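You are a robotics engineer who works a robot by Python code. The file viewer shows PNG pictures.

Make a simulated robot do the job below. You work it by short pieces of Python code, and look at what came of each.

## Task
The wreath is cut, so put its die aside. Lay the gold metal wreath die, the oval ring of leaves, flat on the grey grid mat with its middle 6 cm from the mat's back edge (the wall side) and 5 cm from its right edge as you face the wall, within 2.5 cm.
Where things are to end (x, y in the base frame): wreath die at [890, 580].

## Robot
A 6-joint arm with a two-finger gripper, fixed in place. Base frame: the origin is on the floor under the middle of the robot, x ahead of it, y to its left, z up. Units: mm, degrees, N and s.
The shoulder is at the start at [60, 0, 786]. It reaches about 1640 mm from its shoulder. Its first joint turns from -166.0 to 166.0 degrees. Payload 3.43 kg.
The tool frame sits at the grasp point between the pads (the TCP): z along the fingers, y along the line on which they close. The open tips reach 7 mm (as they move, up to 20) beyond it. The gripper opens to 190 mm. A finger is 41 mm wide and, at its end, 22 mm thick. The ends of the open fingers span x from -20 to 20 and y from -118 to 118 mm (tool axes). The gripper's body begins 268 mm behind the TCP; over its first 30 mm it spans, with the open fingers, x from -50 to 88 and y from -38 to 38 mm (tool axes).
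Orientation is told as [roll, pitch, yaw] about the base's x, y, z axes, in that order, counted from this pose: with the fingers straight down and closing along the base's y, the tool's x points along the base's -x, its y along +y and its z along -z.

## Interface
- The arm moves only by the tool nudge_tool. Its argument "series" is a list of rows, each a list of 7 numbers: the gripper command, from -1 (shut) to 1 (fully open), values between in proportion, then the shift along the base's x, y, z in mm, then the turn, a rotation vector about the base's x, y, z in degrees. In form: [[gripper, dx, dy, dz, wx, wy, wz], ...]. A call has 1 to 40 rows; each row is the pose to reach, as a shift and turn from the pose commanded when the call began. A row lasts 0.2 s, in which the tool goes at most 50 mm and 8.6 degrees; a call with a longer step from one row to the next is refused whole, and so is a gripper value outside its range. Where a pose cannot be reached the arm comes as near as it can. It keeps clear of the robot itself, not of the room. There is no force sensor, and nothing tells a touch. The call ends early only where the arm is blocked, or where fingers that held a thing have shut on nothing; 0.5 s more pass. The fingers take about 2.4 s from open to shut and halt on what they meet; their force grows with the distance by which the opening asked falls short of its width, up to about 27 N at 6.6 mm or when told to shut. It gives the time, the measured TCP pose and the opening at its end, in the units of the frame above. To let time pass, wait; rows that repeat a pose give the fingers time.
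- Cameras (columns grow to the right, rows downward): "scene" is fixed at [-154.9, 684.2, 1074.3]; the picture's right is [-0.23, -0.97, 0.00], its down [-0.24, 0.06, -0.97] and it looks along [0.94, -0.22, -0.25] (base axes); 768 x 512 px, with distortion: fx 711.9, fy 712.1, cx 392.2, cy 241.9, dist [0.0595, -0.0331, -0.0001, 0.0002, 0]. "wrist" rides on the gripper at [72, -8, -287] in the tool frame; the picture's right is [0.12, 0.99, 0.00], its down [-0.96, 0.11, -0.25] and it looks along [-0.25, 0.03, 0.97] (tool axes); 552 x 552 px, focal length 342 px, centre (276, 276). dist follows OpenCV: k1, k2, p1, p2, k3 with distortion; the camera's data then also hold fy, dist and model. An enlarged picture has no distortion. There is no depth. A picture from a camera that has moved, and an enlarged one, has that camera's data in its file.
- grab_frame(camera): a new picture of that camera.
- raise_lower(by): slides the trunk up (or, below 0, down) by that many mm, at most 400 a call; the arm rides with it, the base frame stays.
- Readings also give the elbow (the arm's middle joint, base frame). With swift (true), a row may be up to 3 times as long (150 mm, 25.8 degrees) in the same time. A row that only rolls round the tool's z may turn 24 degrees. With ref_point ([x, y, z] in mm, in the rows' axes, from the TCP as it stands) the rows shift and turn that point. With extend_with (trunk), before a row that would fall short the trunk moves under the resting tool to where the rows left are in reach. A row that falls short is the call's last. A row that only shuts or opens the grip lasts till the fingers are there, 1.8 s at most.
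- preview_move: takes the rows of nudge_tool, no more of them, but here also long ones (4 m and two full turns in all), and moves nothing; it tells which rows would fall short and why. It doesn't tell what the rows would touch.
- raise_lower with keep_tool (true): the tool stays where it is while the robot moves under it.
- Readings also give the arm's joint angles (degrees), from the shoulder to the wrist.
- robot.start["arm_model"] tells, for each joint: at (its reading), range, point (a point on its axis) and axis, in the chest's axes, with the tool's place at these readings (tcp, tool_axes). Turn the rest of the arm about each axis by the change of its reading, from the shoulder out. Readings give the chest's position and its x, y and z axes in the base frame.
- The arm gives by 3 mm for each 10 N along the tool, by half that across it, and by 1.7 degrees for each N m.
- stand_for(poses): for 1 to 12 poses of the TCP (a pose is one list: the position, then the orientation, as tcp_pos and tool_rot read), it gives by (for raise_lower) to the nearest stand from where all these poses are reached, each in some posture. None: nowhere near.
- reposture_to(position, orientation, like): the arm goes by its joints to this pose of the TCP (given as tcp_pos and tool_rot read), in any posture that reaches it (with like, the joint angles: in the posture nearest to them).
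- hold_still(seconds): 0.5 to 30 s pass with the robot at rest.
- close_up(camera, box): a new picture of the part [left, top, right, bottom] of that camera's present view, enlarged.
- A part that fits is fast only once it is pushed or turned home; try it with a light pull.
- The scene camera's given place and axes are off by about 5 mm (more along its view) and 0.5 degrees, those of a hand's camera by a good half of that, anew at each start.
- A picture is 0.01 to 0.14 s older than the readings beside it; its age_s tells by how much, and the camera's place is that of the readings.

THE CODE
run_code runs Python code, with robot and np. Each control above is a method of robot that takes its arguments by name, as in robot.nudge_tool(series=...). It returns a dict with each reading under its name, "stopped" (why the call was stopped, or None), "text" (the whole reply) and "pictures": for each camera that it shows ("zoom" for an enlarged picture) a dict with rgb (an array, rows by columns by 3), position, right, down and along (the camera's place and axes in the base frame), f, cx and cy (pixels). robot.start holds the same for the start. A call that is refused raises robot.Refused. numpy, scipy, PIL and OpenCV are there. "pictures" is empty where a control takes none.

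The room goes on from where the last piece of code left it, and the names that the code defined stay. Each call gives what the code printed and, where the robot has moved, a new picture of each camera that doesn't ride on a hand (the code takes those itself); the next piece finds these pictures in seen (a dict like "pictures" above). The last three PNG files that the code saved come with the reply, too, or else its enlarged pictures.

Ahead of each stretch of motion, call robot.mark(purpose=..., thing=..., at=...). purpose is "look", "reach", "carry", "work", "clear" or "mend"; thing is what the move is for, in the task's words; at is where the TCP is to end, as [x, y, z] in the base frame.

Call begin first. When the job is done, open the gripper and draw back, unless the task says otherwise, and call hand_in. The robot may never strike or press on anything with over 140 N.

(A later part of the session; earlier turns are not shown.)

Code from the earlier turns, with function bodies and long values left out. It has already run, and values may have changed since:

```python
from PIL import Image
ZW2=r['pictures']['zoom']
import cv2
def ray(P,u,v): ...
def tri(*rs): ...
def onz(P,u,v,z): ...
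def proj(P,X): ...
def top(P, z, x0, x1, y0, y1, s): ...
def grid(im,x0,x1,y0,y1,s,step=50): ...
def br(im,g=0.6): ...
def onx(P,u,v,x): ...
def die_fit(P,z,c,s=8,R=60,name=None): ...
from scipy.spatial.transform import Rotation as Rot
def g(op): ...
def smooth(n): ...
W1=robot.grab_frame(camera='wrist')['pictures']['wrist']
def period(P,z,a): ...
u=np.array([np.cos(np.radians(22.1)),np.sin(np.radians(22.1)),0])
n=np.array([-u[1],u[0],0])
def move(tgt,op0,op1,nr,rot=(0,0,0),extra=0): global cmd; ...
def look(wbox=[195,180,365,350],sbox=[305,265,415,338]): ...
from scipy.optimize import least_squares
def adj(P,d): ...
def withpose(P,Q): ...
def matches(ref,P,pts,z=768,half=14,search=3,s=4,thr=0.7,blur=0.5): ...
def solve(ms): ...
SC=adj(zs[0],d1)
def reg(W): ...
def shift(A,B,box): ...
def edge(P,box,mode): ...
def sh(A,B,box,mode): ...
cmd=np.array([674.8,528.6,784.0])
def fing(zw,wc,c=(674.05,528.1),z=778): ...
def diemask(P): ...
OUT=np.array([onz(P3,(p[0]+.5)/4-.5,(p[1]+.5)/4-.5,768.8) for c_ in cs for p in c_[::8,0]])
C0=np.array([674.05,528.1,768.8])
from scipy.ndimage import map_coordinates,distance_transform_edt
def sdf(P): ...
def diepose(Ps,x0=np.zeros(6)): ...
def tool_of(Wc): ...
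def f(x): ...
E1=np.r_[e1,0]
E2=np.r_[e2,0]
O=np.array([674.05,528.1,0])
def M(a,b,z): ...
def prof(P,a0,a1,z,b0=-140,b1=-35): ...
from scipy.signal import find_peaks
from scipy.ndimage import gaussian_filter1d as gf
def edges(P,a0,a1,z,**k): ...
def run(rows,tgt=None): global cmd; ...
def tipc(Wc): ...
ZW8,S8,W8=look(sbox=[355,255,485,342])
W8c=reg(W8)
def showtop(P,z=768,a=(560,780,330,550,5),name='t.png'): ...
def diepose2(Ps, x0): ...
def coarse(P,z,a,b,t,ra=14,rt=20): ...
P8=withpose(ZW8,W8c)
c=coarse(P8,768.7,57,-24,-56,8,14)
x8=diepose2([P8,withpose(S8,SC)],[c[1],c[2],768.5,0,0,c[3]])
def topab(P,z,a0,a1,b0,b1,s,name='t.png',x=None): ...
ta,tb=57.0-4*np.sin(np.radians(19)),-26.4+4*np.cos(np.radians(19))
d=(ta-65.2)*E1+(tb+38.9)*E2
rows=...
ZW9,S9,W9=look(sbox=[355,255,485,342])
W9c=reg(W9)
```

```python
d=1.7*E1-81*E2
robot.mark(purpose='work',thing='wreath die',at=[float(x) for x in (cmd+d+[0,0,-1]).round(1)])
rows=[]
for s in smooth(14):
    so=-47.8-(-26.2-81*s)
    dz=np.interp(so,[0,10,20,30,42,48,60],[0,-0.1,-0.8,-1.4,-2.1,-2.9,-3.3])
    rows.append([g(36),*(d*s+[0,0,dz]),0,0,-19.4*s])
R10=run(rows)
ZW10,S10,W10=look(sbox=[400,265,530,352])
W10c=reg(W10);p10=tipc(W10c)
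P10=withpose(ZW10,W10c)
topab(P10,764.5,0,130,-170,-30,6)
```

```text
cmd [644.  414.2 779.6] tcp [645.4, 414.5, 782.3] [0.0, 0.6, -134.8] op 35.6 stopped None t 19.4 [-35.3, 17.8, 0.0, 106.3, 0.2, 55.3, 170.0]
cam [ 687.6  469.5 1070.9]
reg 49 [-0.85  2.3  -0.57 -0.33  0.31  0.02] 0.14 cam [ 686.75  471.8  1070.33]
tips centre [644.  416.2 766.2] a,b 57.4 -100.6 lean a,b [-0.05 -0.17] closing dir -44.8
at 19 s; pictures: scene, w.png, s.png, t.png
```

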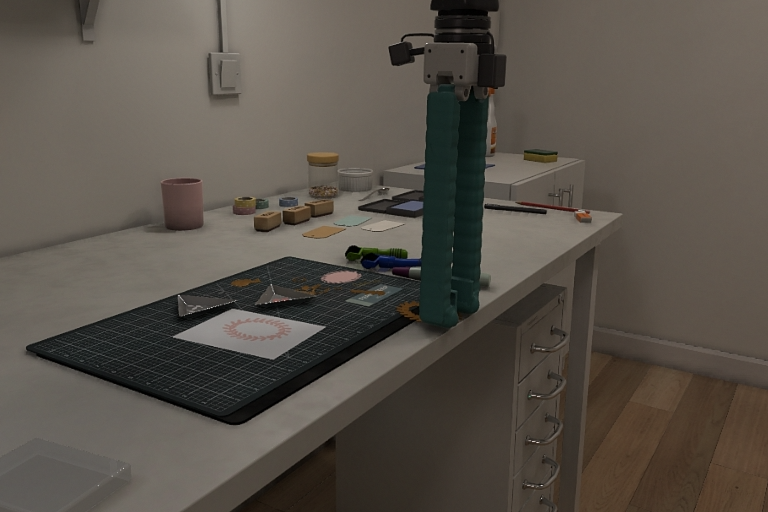

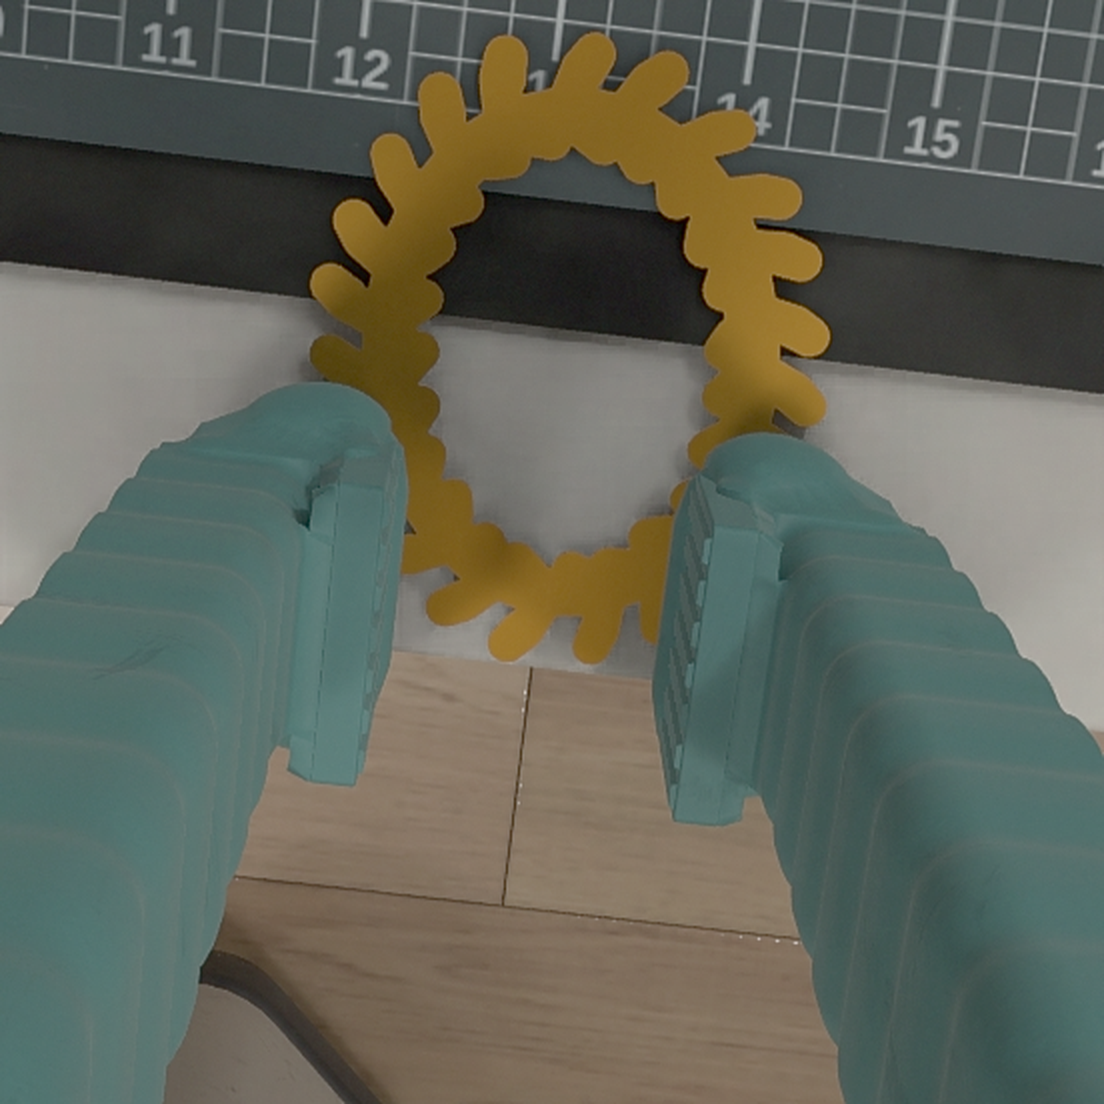

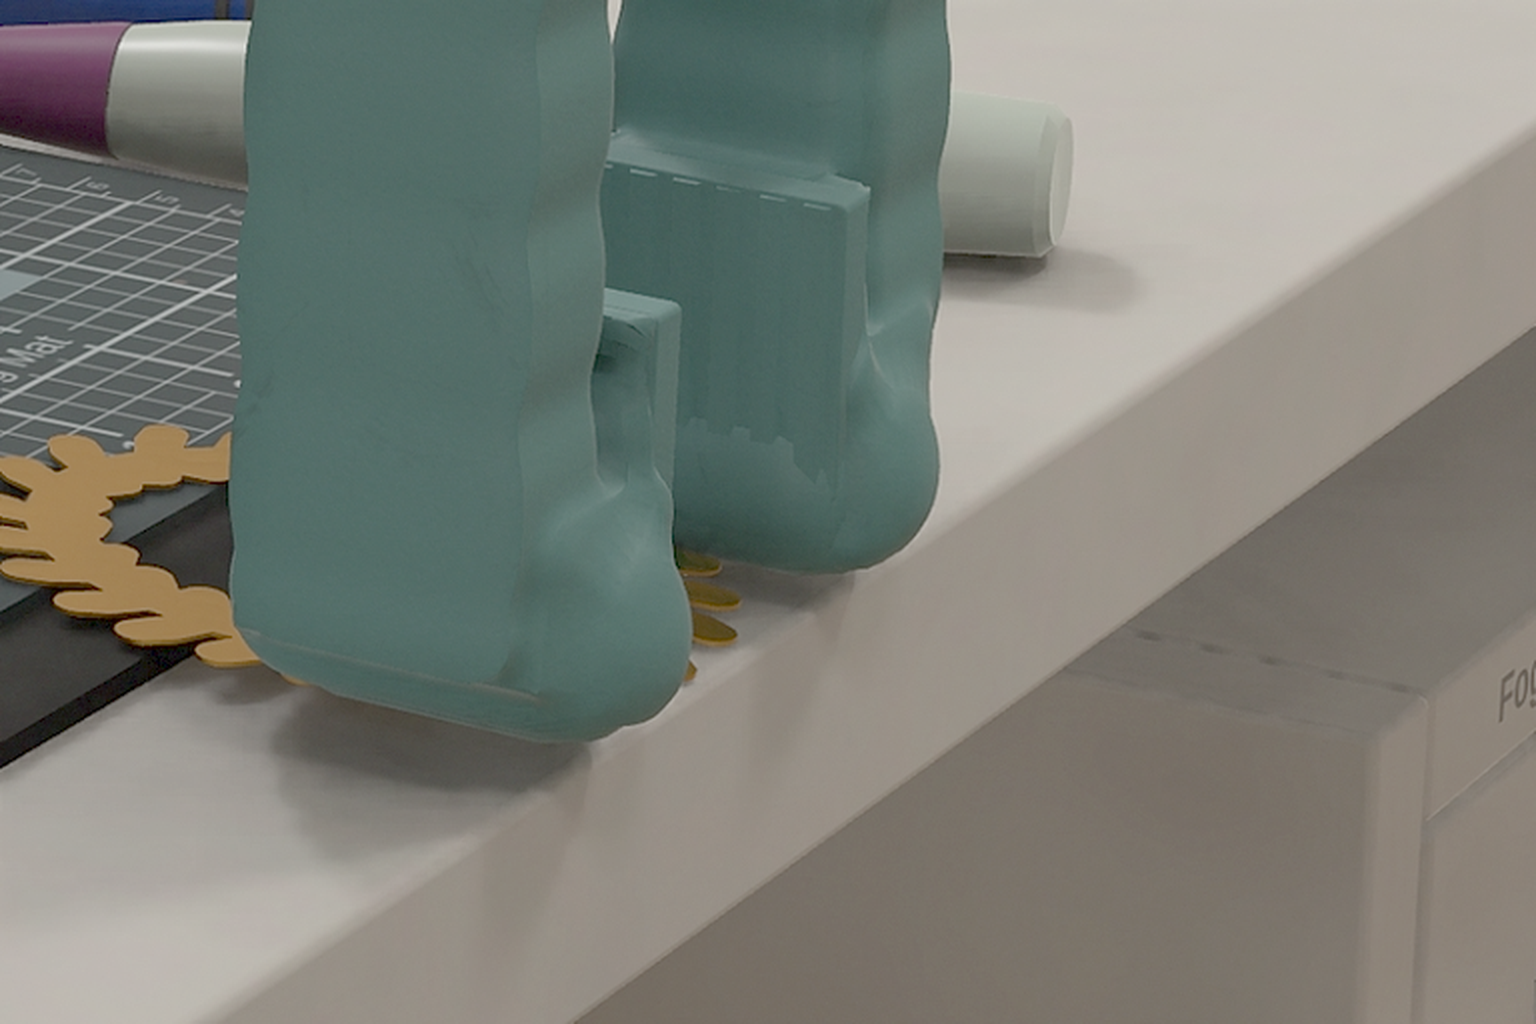

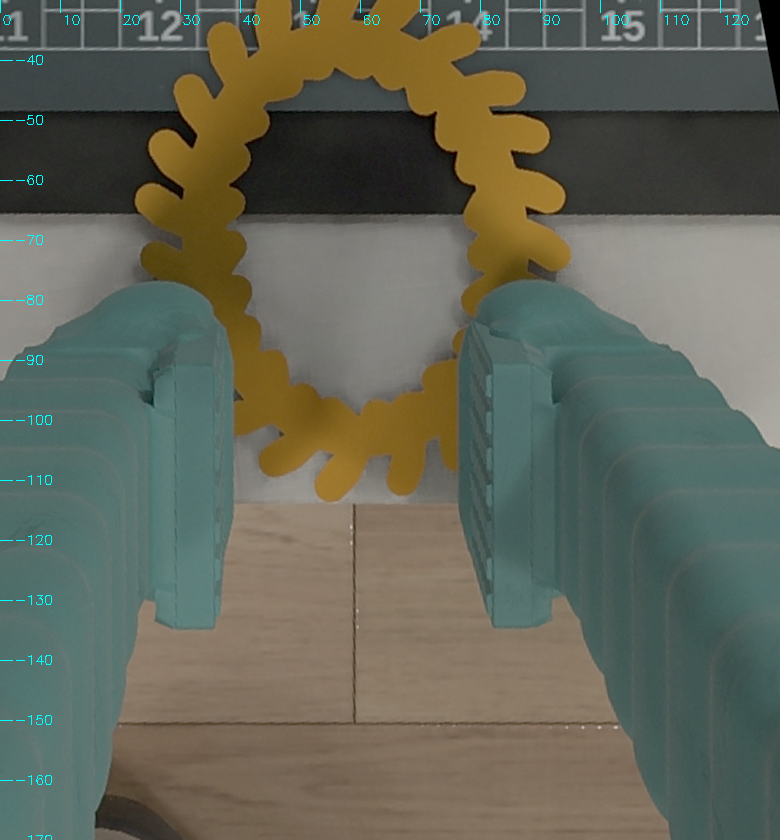

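```python
S10b=withpose(robot.close_up(camera='scene',box=[388,285,478,345])['pictures']['zoom'],SC)
Image.fromarray(br(S10b['rgb'],0.5)).resize((1536,1024),Image.LANCZOS).save('q.png')
c=coarse(P10,767,58,-70,-64,5,10);print(c)
x10=diepose2([P10,S10b],[c[1],c[2],767,4.4,0,c[3]])
def diepts(d):
    Rm=Rot.from_rotvec(np.radians(d[3]*E1+d[4]*E2))*Rot.from_rotvec([0,0,np.radians(d[5])])
    X=Rm.apply(OUT-C0)+M(*d[:3])-O;return np.c_[X@E1,X@E2,X[:,2]]
def tips(d):
    X=diepts(d);r=np.hypot((OUT-C0)@Rot.from_rotvec([0,0,.035]).apply(u)/35.5,(OUT-C0)@Rot.from_rotvec([0,0,.035]).apply(n)/44)
    i,_=find_peaks(gf(r,1.5),height=0.93,prominence=0.08);return X[i]
print(tips(x10).round(1))
```

```text
(np.float32(1.9294504), np.float64(59.0), np.float64(-70.0), np.float64(-62.0))
die a b z, tilt a b, turn [ 58.73 -70.5  766.86   4.27   0.11 -61.43] fit 0.47
[[  35.7  -34.5  769.6]
 [  29.7  -43.5  768.9]
 [  25.2  -53.5  768.2]
 [  22.9  -63.1  767.5]
 [  23.5  -73.1  766.7]
 [  25.3  -82.9  766. ]
 [  28.4  -92.2  765.3]
 [  35.2 -102.1  764.5]
 [  44.5 -109.4  764. ]
 [  55.1 -113.9  763.6]
 [  67.4 -112.7  763.7]
 [  77.8 -108.3  764. ]
 [  85.6 -101.7  764.5]
 [  91.6  -91.   765.3]
 [  94.1  -81.   766. ]
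 [  94.8  -72.   766.7]
 [  93.6  -61.9  767.4]
 [  90.7  -51.2  768.2]
 [  86.7  -43.4  768.8]
 [  78.8  -34.6  769.5]
 [  68.1  -27.7  770. ]
 [  57.3  -26.3  770.2]
 [  47.   -28.4  770. ]]
at 19 s; pictures: q.png
```

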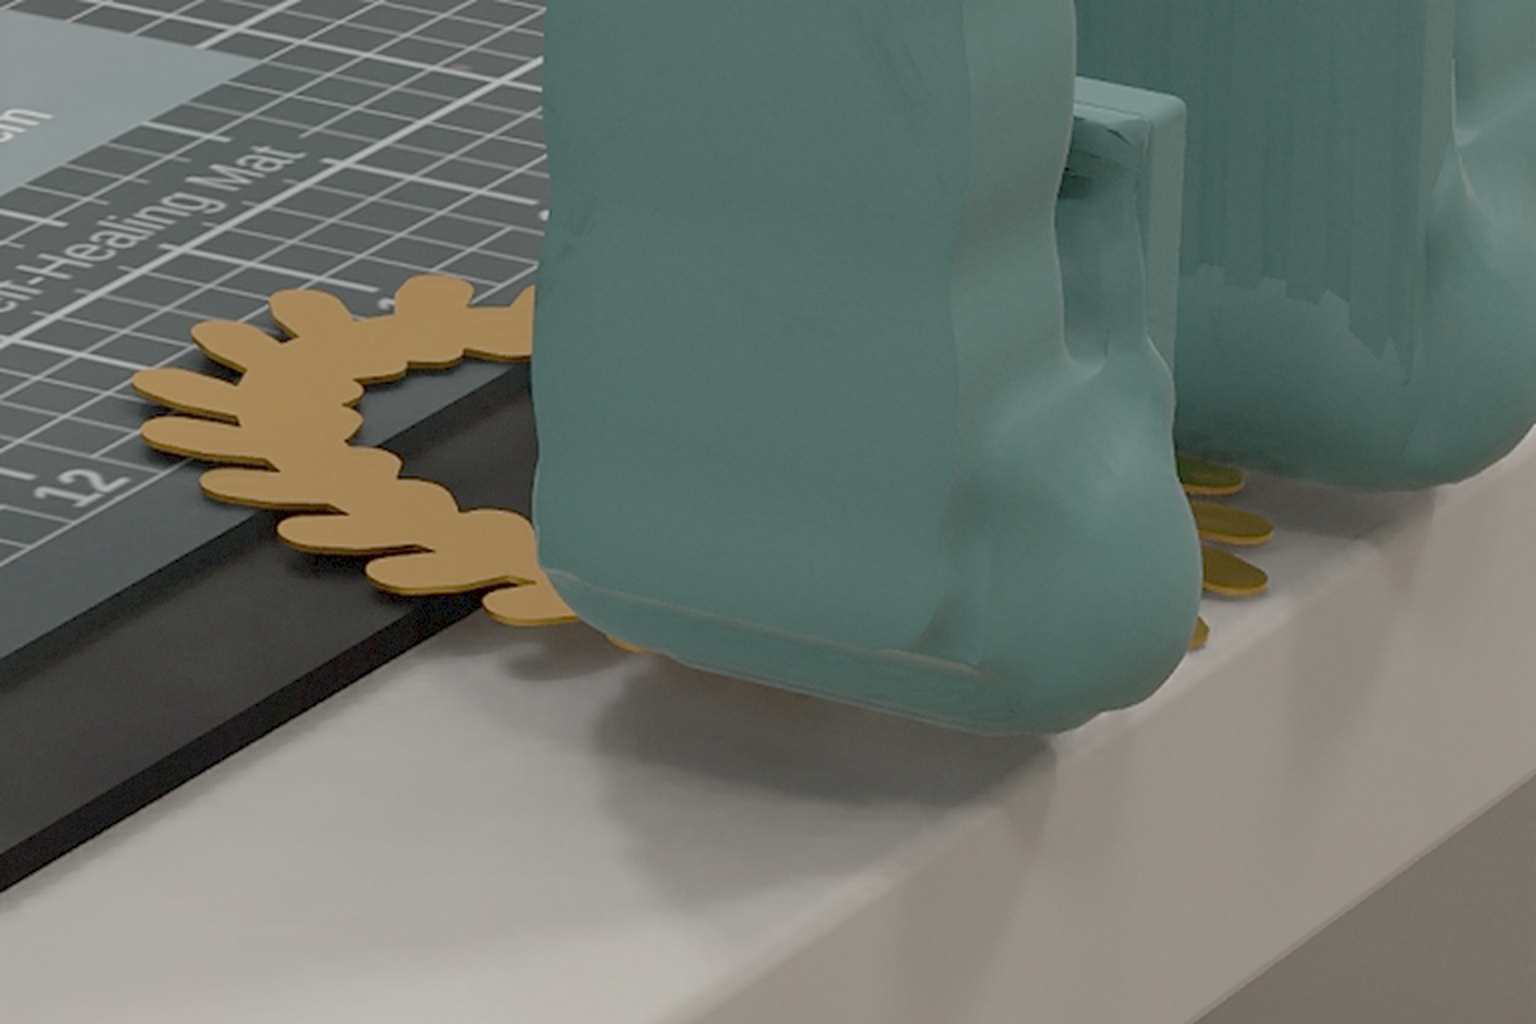

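```python
for nm,a,b in[('8',(P8,696/2,823/2),(withpose(S8,SC),908/2,183/2)),('10',(P10,675/2,821/2),(withpose(S10,SC),846/2,208/2)),('8n',(P8,333/2,781/2),(withpose(S8,SC),706/2,280/2)),('10n',(P10,355/2,784/2),(withpose(S10,SC),680/2,303/2))]:
    p,e=tri(ray(*a),ray(*b));p-=O;print(nm,round(p@E1,1),round(p@E2,1),round(p[2],2),np.round(e,2))
Wn=robot.grab_frame(camera='wrist');print(Wn['text'])
Wn=Wn['pictures']['wrist'];Wnc=reg(Wn);tipc(Wnc)
Image.fromarray(br(Wn['rgb'])).resize((1104,1104),Image.LANCZOS).save('w.png')
```

```text
8 87.5 -57.1 813.46 [0.09 0.09]
10 77.5 -119.2 810.24 [0.08 0.08]
8n 42.7 -56.8 813.7 [0.03 0.03]
10n 37.8 -119.1 810.48 [0.22 0.22]
taken
reg 49 [-0.85  2.28 -0.57 -0.33  0.31  0.02] 0.14 cam [ 686.75  471.78 1070.33]
tips centre [644.  416.2 766.2] a,b 57.4 -100.6 lean a,b [-0.05 -0.17] closing dir -44.8
at 19 s; pictures: w.png
```

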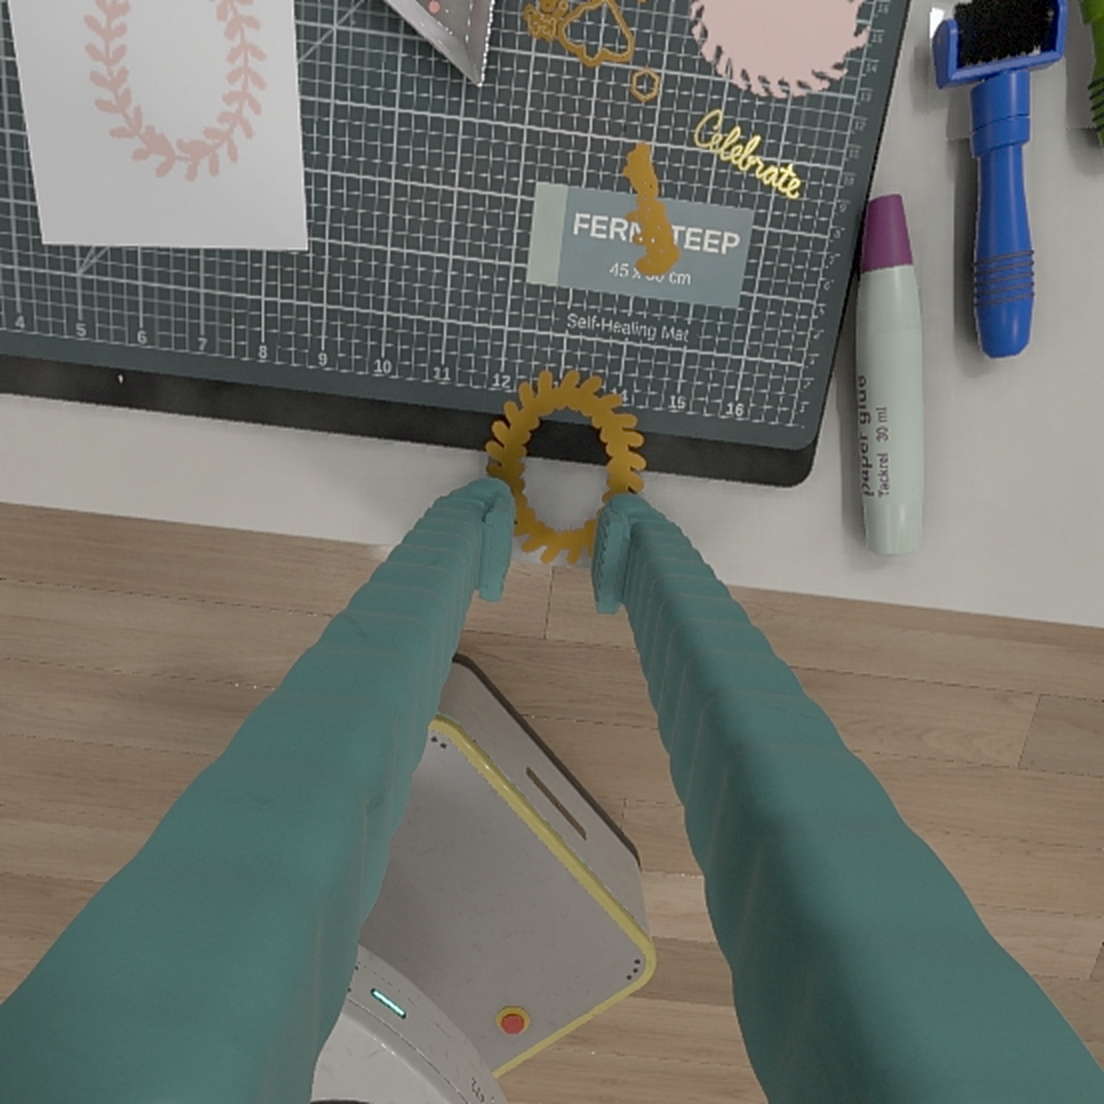

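```python
d=1.7*E1+16.6*E2
robot.mark(purpose='reach',thing='wreath die',at=[float(x) for x in (cmd+d+[0,0,-1]).round(1)])
rows=[[g(36),*(d*.12+[0,0,4]),0,0,0],[g(56),*(d*.35+[0,0,5.3]),0,0,0],[g(74),*(d*.65+[0,0,5.6]),0,0,0],[g(74),*(d*.9+[0,0,5.3]),0,0,0],[g(74),*(d+[0,0,3.8]),0,0,0],[g(74),*(d+[0,0,0.5]),0,0,0],[g(74),*(d+[0,0,-2.4]),0,0,0]]
R11=run(rows)
SB=[385,270,495,343]
ZW11,S11,W11=look(sbox=SB)
W11c=reg(W11);p11=tipc(W11c)
P11=withpose(ZW11,W11c)
x11=diepose2([P11,withpose(S11,SC)],x10)
topab(P11,767,0,130,-130,-20,7,x=x11)
```

```text
cmd [656.9 424.8 777.2] tcp [655.8, 425.4, 779.0] [0.0, 0.3, -134.9] op 73.1 stopped None t 21.2 [-35.4, 19.2, 0.0, 104.4, 0.0, 56.1, 170.3]
cam [ 701.   480.7 1065.7]
reg 39 [-4.86  1.08  0.31  0.01 -0.41  0.01] 0.106 cam [ 696.14  481.78 1066.01]
tips centre [655.8 426.6 761.5] a,b 58.5 -84.9 lean a,b [-0.34 -0.55] closing dir -44.9
die a b z, tilt a b, turn [ 58.59 -70.4  766.92   4.24  -0.02 -61.52] fit 0.5
at 21 s; pictures: scene, w.png, s.png, t.png
```

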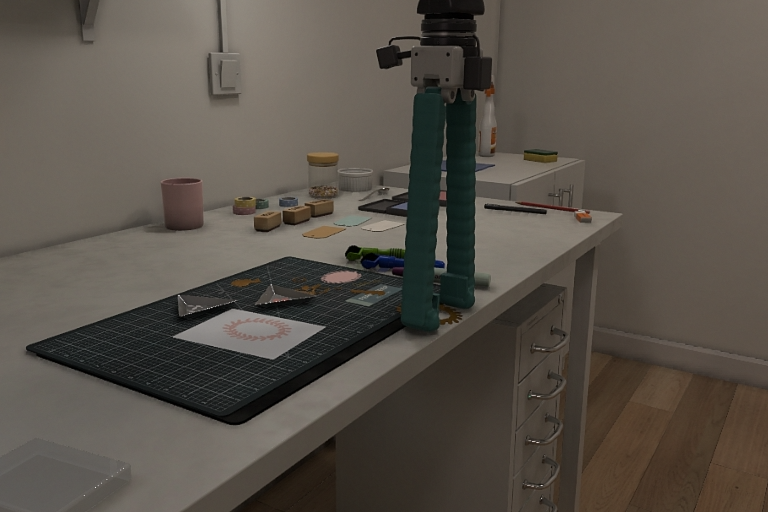

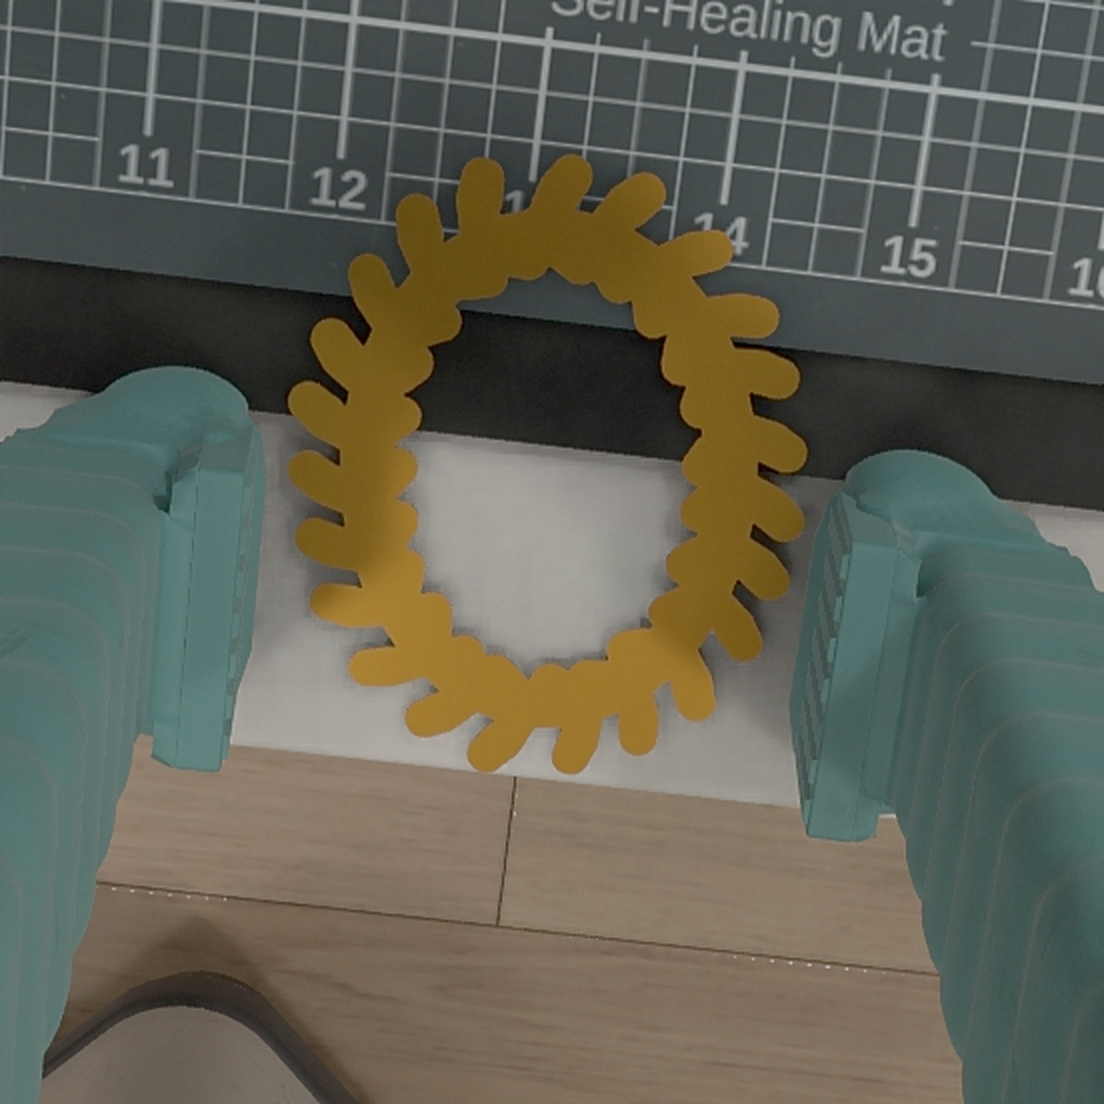

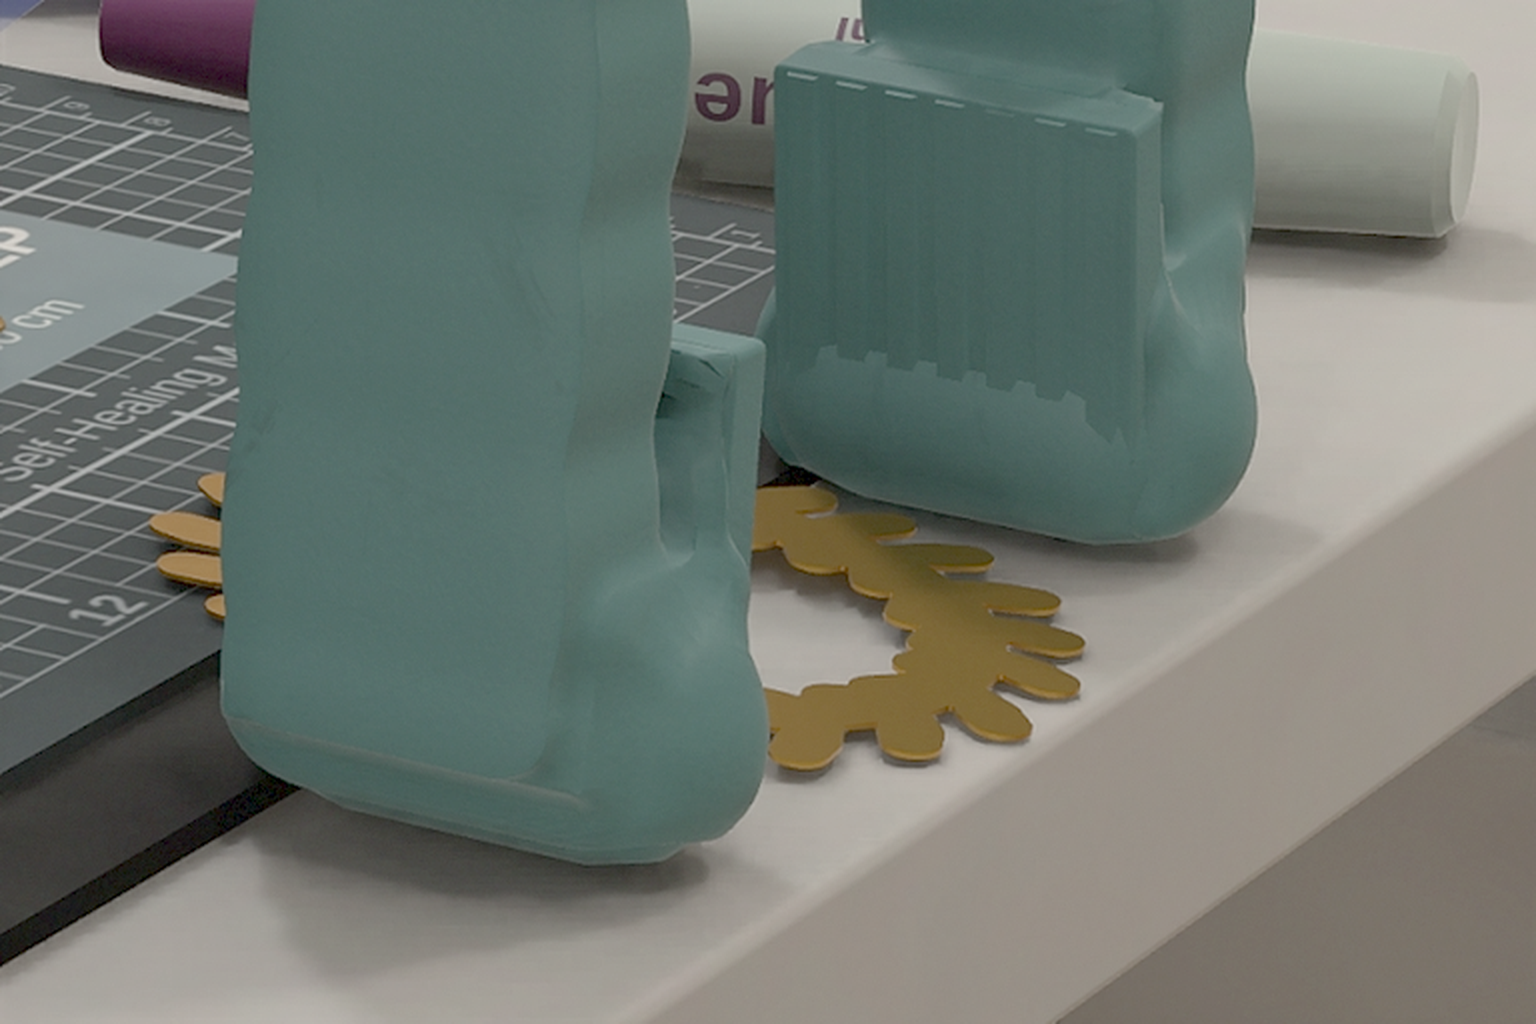

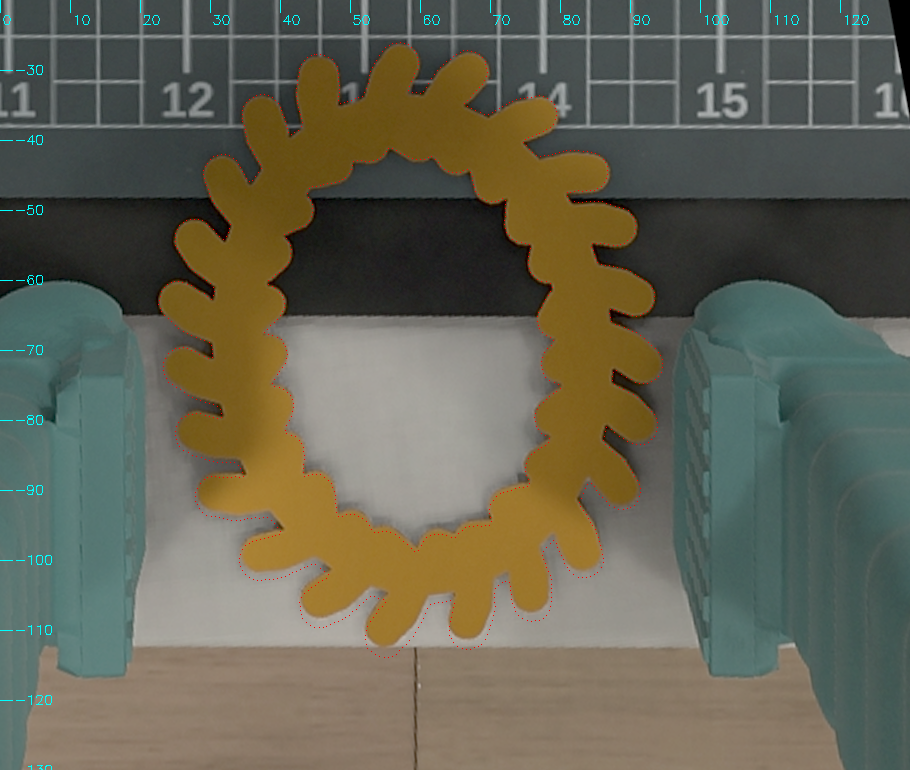

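```python
d=0.4*E1
rows=[[g(68),*(d*.5+[0,0,0.3]),0,0,0],[g(62),*(d+[0,0,0.5]),0,0,0],[g(62),*(d+[0,0,0.6]),0,0,0]]
R12=run(rows)
ZW12,S12,W12=look(sbox=SB)
W12c=reg(W12);p12=tipc(W12c)
P12=withpose(ZW12,W12c)
x12=diepose2([P12,withpose(S12,SC)],x11)
def gap(P,p):
    o=[]
    for sg in(-1,1):
        us=np.arange(25,46,0.02)*sg;prof=0
        for nn in np.arange(-6,6,0.5):
            uv=proj(P,p+[0,0,10]+us[:,None]*E1+nn*E2).astype(np.float32)
            cc=cv2.remap(P['rgb'].astype(np.float32),uv[None,:,0],uv[None,:,1],cv2.INTER_LINEAR)[0]
            prof=prof+(((cc[:,1]-cc[:,0])/(cc[:,1]+cc[:,0]+1))>0.15)
        o.append(us[np.argmax(prof>20)])
    print('fingers',np.round(o,2),round(o[1]-o[0],2))
gap(P11,p11);gap(P12,p12)
```

```text
cmd [657.2 424.5 777.8] tcp [654.6, 426.5, 780.0] [0.2, 0.4, -134.8] op 62.0 stopped None t 23.1 [-35.5, 19.1, 0.0, 104.5, -0.1, 56.1, 170.4]
cam [ 698.7  481.6 1069. ]
reg 42 [-1.09  2.56 -0.87 -0.39  0.28 -0.09] 0.137 cam [ 697.61  484.16 1068.13]
tips centre [655.  426.6 764.3] a,b 57.9 -85.5 lean a,b [-0.32  0.07] closing dir -44.8
die a b z, tilt a b, turn [ 58.52 -70.38 767.22   4.56   1.12 -61.57] fit 0.54
fingers [-37.62  37.14] 74.76
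fingers [-31.96  31.38] 63.34
at 23 s; pictures: scene, w.png, s.png
```

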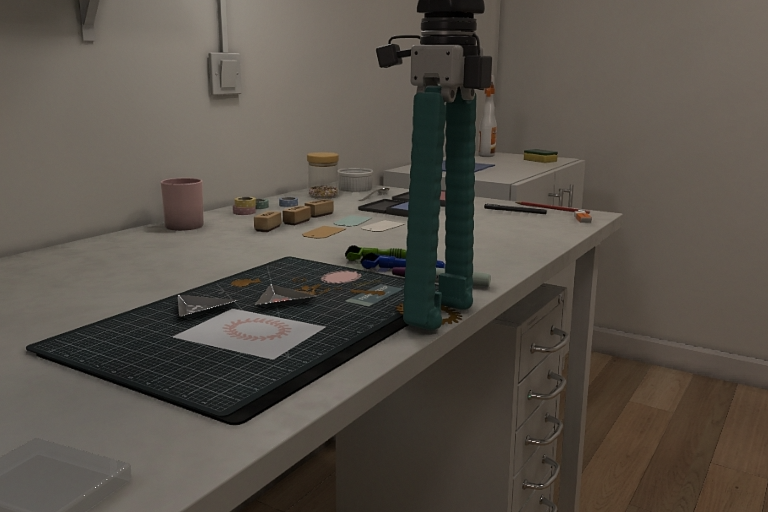

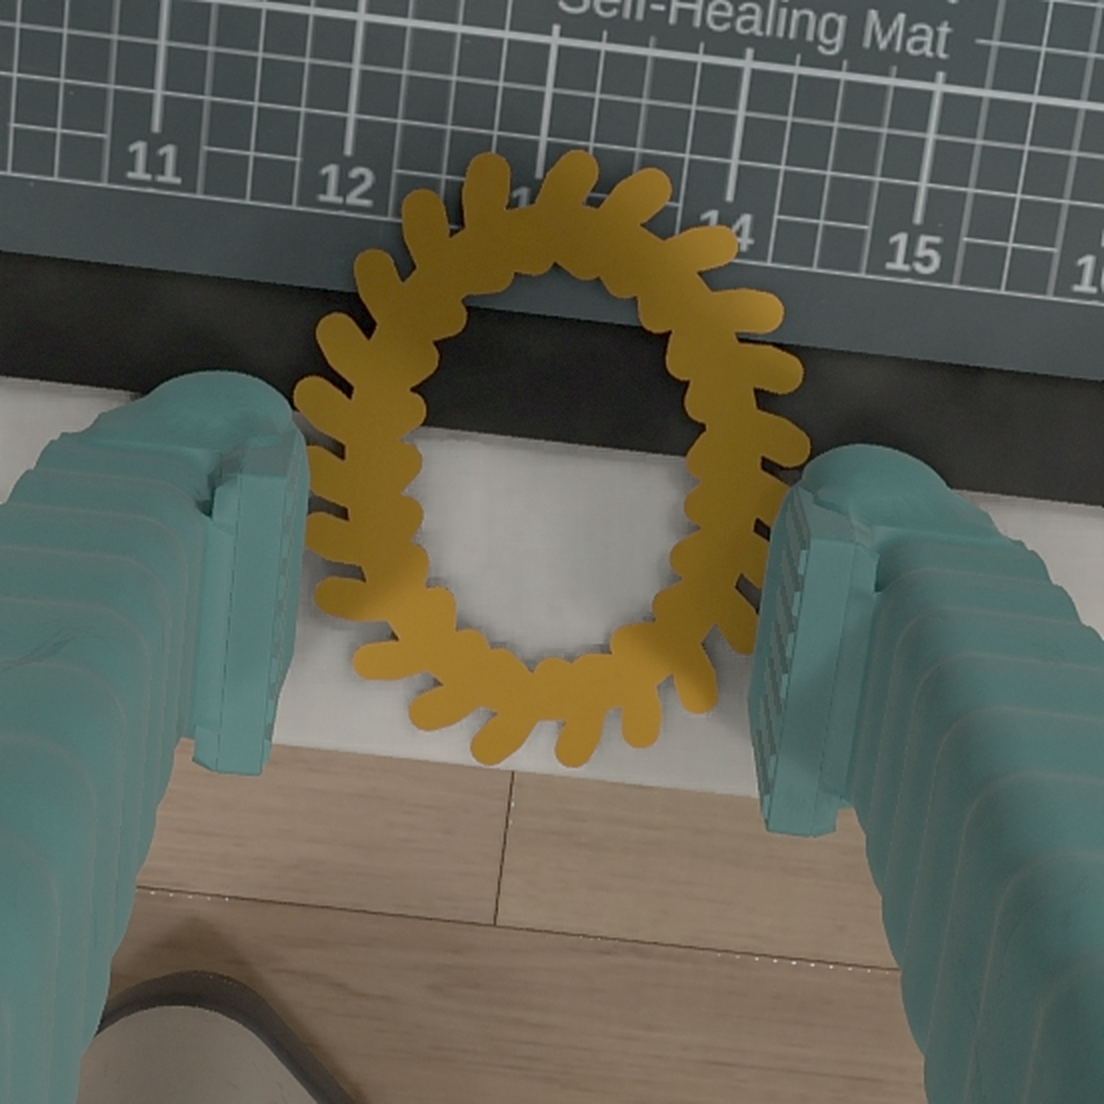

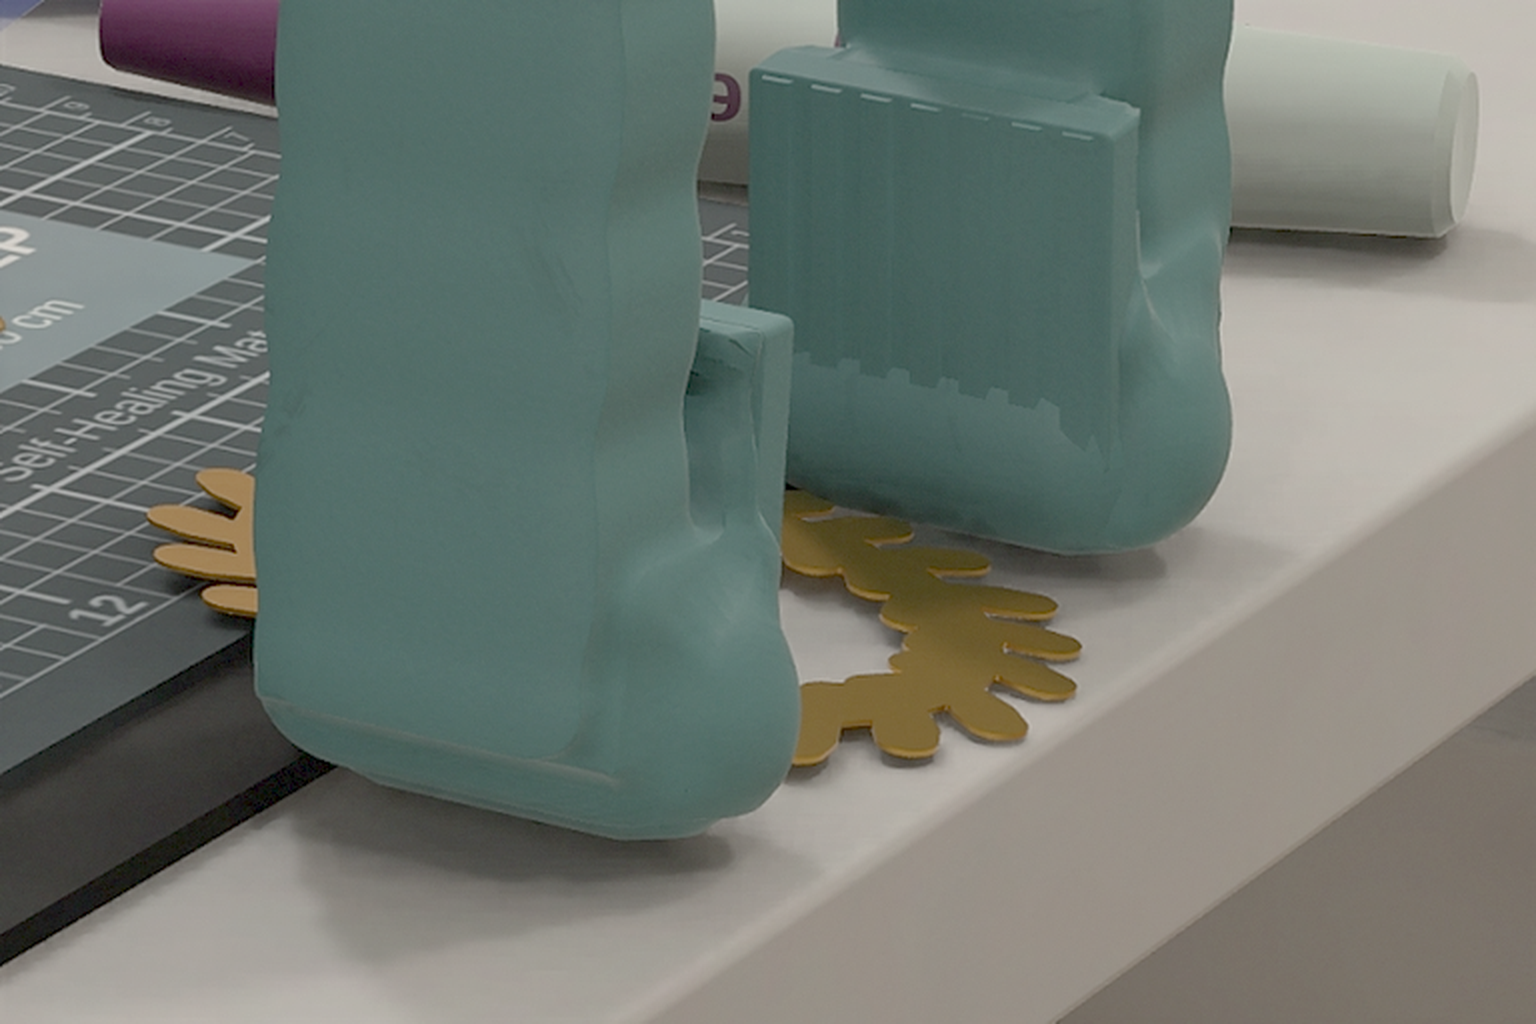

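```python
d=-15*E2
robot.mark(purpose='work',thing='wreath die',at=[float(x) for x in (cmd-37*E2+[0,0,1.5]).round(1)])
rows=[[g(op),*(d*s),0,0,0] for op,s in zip((62,58.8,58.8,58.8),smooth(4))]
R13=run(rows)
SB=[395,272,505,345]
ZW13,S13,W13=look(sbox=SB)
pts2=[tuple(np.round(M(a_,b_,0)[:2]).astype(int)) for a_ in range(-200,155,14) for b_ in range(-33,110,14)]
def reg(W,extra=()):
    ms=matches(W1,W,pts2,half=9,thr=0.75)+matches(ZW2,W,[],half=9)
    d,e=solve(ms);Wc=adj(W,d)
    ms=matches(W1,Wc,pts2,half=9,search=2,thr=0.8)
    for Z_ in extra: ms+=matches(W1,withpose(Z_,Wc),pts2,half=9,search=2,thr=0.8)
    d2,e=solve(ms);Wc=adj(Wc,d2)
    print('reg',len(ms),(d+d2).round(2),round(e,3),'cam',Wc['position'].round(2));return Wc
for W_,Z_ in((W11,ZW11),(W12,ZW12)): tipc(reg(W_,[Z_]))
W13c=reg(W13,[ZW13]);p13=tipc(W13c)
P13=withpose(ZW13,W13c)
c=coarse(P13,766.3,58,-78,-62,9,6);print(c)
x13=diepose2([P13,withpose(S13,SC)],[c[1],c[2],766.2,4.4,0,c[3]]);gap(P13,p13)
```

```text
cmd [646.7 413.8 777.8] tcp [644.8, 414.2, 780.8] [0.0, 0.1, -134.9] op 58.7 stopped None t 24.6 [-35.2, 18.2, 0.0, 106.0, 0.0, 55.7, 170.0]
cam [ 691.8  470.9 1068.1]
reg 135 [-1.77  2.28  0.74 -0.22  0.18  0.04] 0.165 cam [ 699.23  482.98 1066.44]
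tips centre [655.8 426.5 762.5] a,b 58.6 -85.0 lean a,b [-0.09  0.04] closing dir -44.8
reg 132 [-1.2   1.99 -1.22 -0.27  0.27 -0.09] 0.151 cam [ 697.5   483.59 1067.78]
tips centre [655.  426.7 763.8] a,b 57.8 -85.5 lean a,b [-0.25 -0.02] closing dir -44.8
reg 122 [-1.9   2.   -1.21 -0.4   0.25 -0.02] 0.162 cam [ 689.9   472.9  1066.89]
tips centre [645.5 415.2 763.4] a,b 59.1 -100.3 lean a,b [-0.11  0.33] closing dir -44.8
(np.float32(1.008781), np.float64(59.0), np.float64(-72.0), np.float64(-62.0))
die a b z, tilt a b, turn [ 58.83 -72.01 767.2    4.38   1.05 -61.93] fit 0.55
fingers [-30.1   29.74] 59.84
at 25 s; pictures: scene, w.png, s.png
```

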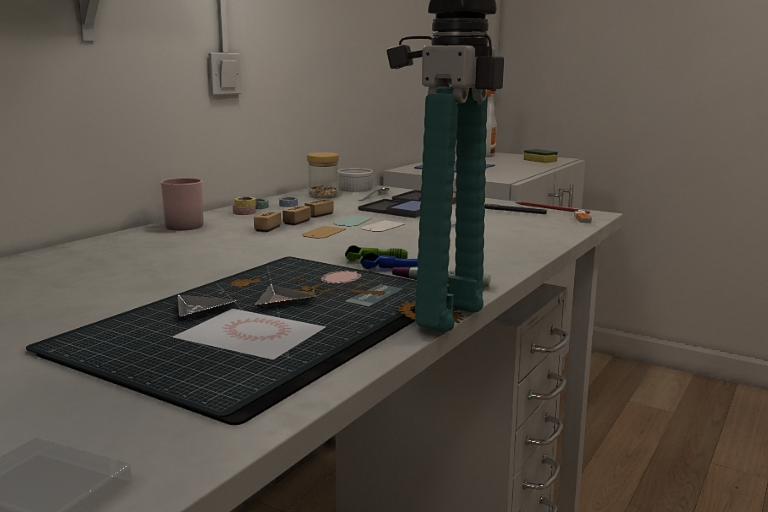

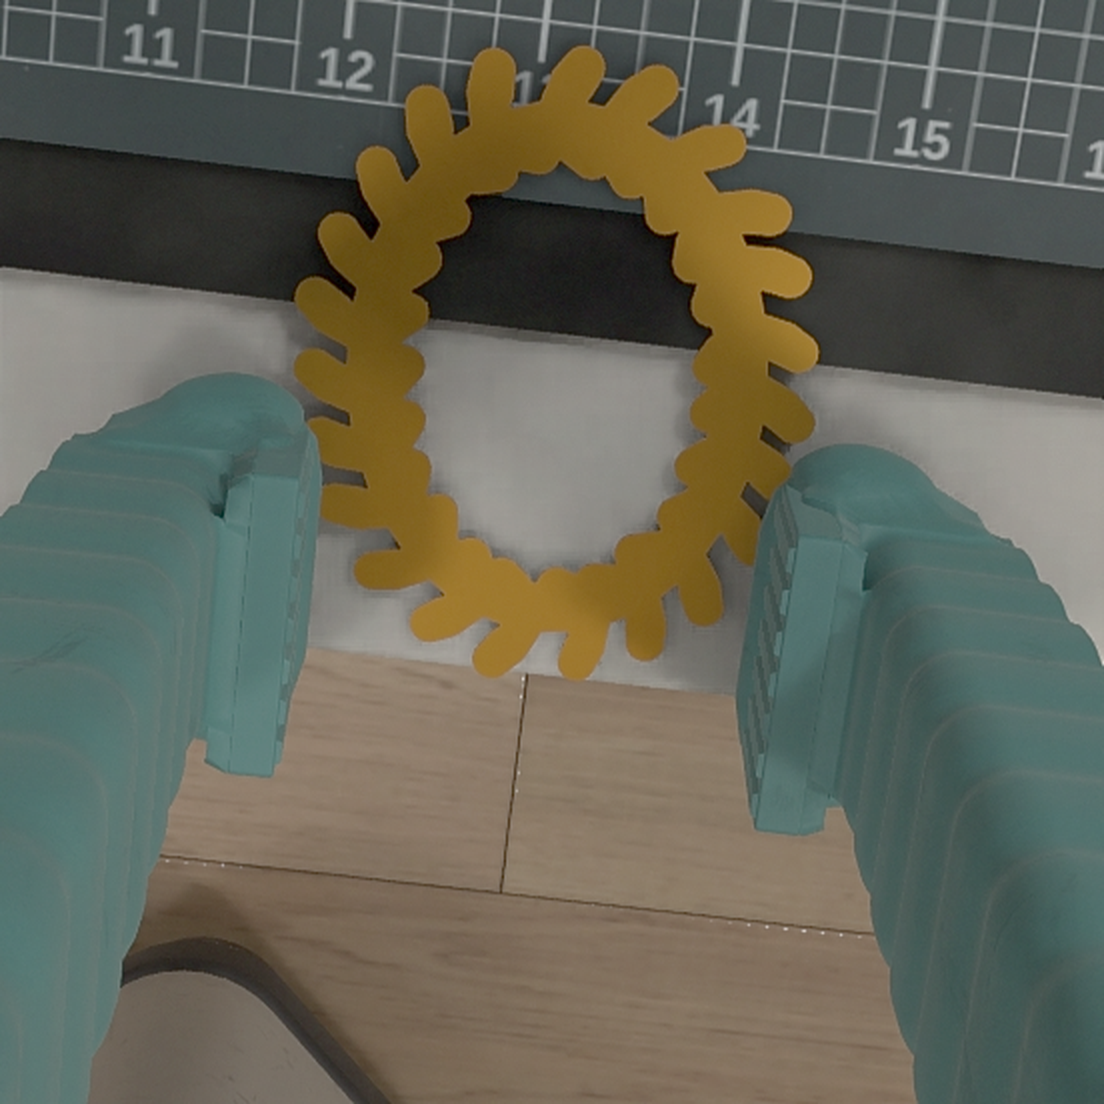

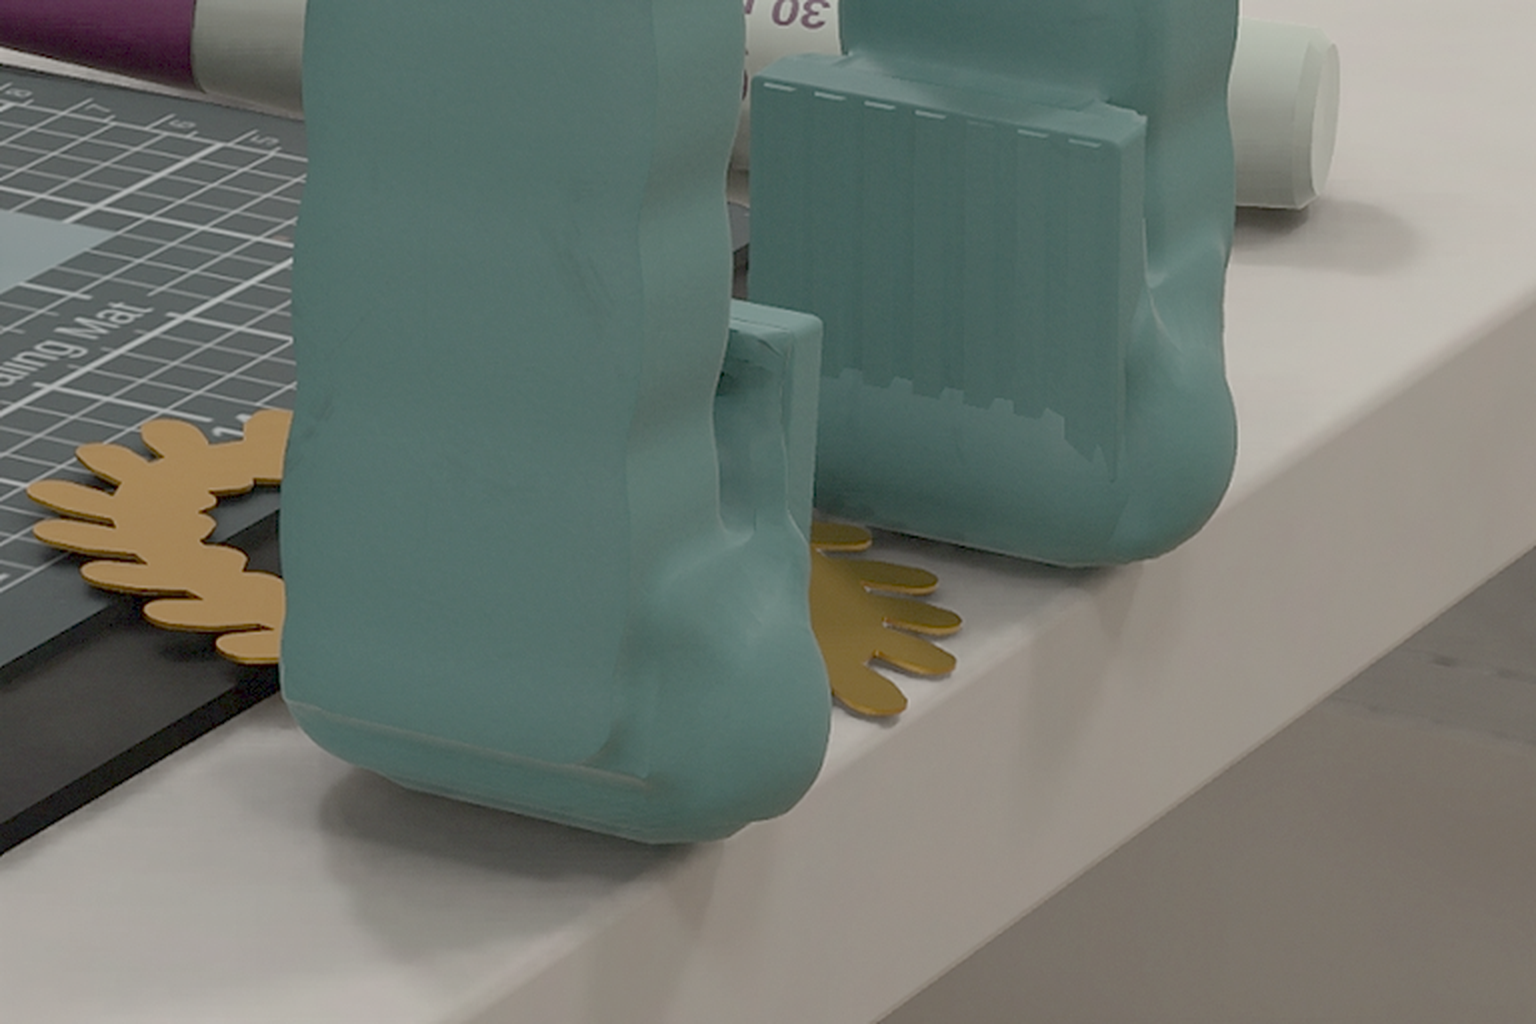

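```python
d=-1.6*E1+77.2*E2
Rt=Rot.from_rotvec(np.radians(15)*E1)*Rot.from_rotvec([0,0,np.radians(1.5)])
rv=np.degrees(Rt.as_rotvec())
ss=[0.0,0.1,0.3,0.55,0.78,0.94,1,1]
zs_=[5,11,15,17,17,15.5,12,8.5]
ops=[59,59,50,40,32.5,32.5,32.5,32.5]
rows=[[g(o),*(d*s+[0,0,z]),*(rv*s)] for s,z,o in zip(ss,zs_,ops)]
pv=robot.preview_move(series=[[float(x) for x in q] for q in rows]+[[float(x) for x in [0,*(d-42*E2+[0,0,6]),*rv]],[float(x) for x in [0,*(d-125*E2+[0,0,-15]),*rv]]])['text'];print(pv)
if 'every row' in pv:
    robot.mark(purpose='mend',thing='wreath die',at=[float(x) for x in (cmd+d+[0,0,9]).round(1)])
    R14=run(rows)
    SB=[360,262,480,342]
    ZW14,S14,W14=look(sbox=SB)
    W14c=reg(W14,[ZW14]);p14=tipc(W14c)
    P14=withpose(ZW14,W14c)
    x14=diepose2([P14,withpose(S14,SC)],x13)
```

```text
every row is in reach
cmd [699.9 469.8 786.3] tcp [700.0, 469.4, 787.9] [0.3, 15.1, -133.6] op 32.2 stopped None t 26.7 [-34.9, 16.3, 0.0, 109.8, 4.2, 39.1, 165.6]
cam [ 688.1  473.3 1083.5]
reg 158 [-0.37  1.17 -0.25 -0.13  0.4   0.02] 0.22 cam [ 687.73  474.47 1083.25]
tips centre [701.4 474.6 771.4] a,b 57.1 -18.7 lean a,b [  0.06 -14.64] closing dir -43.6
die a b z, tilt a b, turn [ 58.77 -71.93 766.89   4.18   0.06 -61.96] fit 0.58
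at 27 s; pictures: scene, w.png, s.png
```

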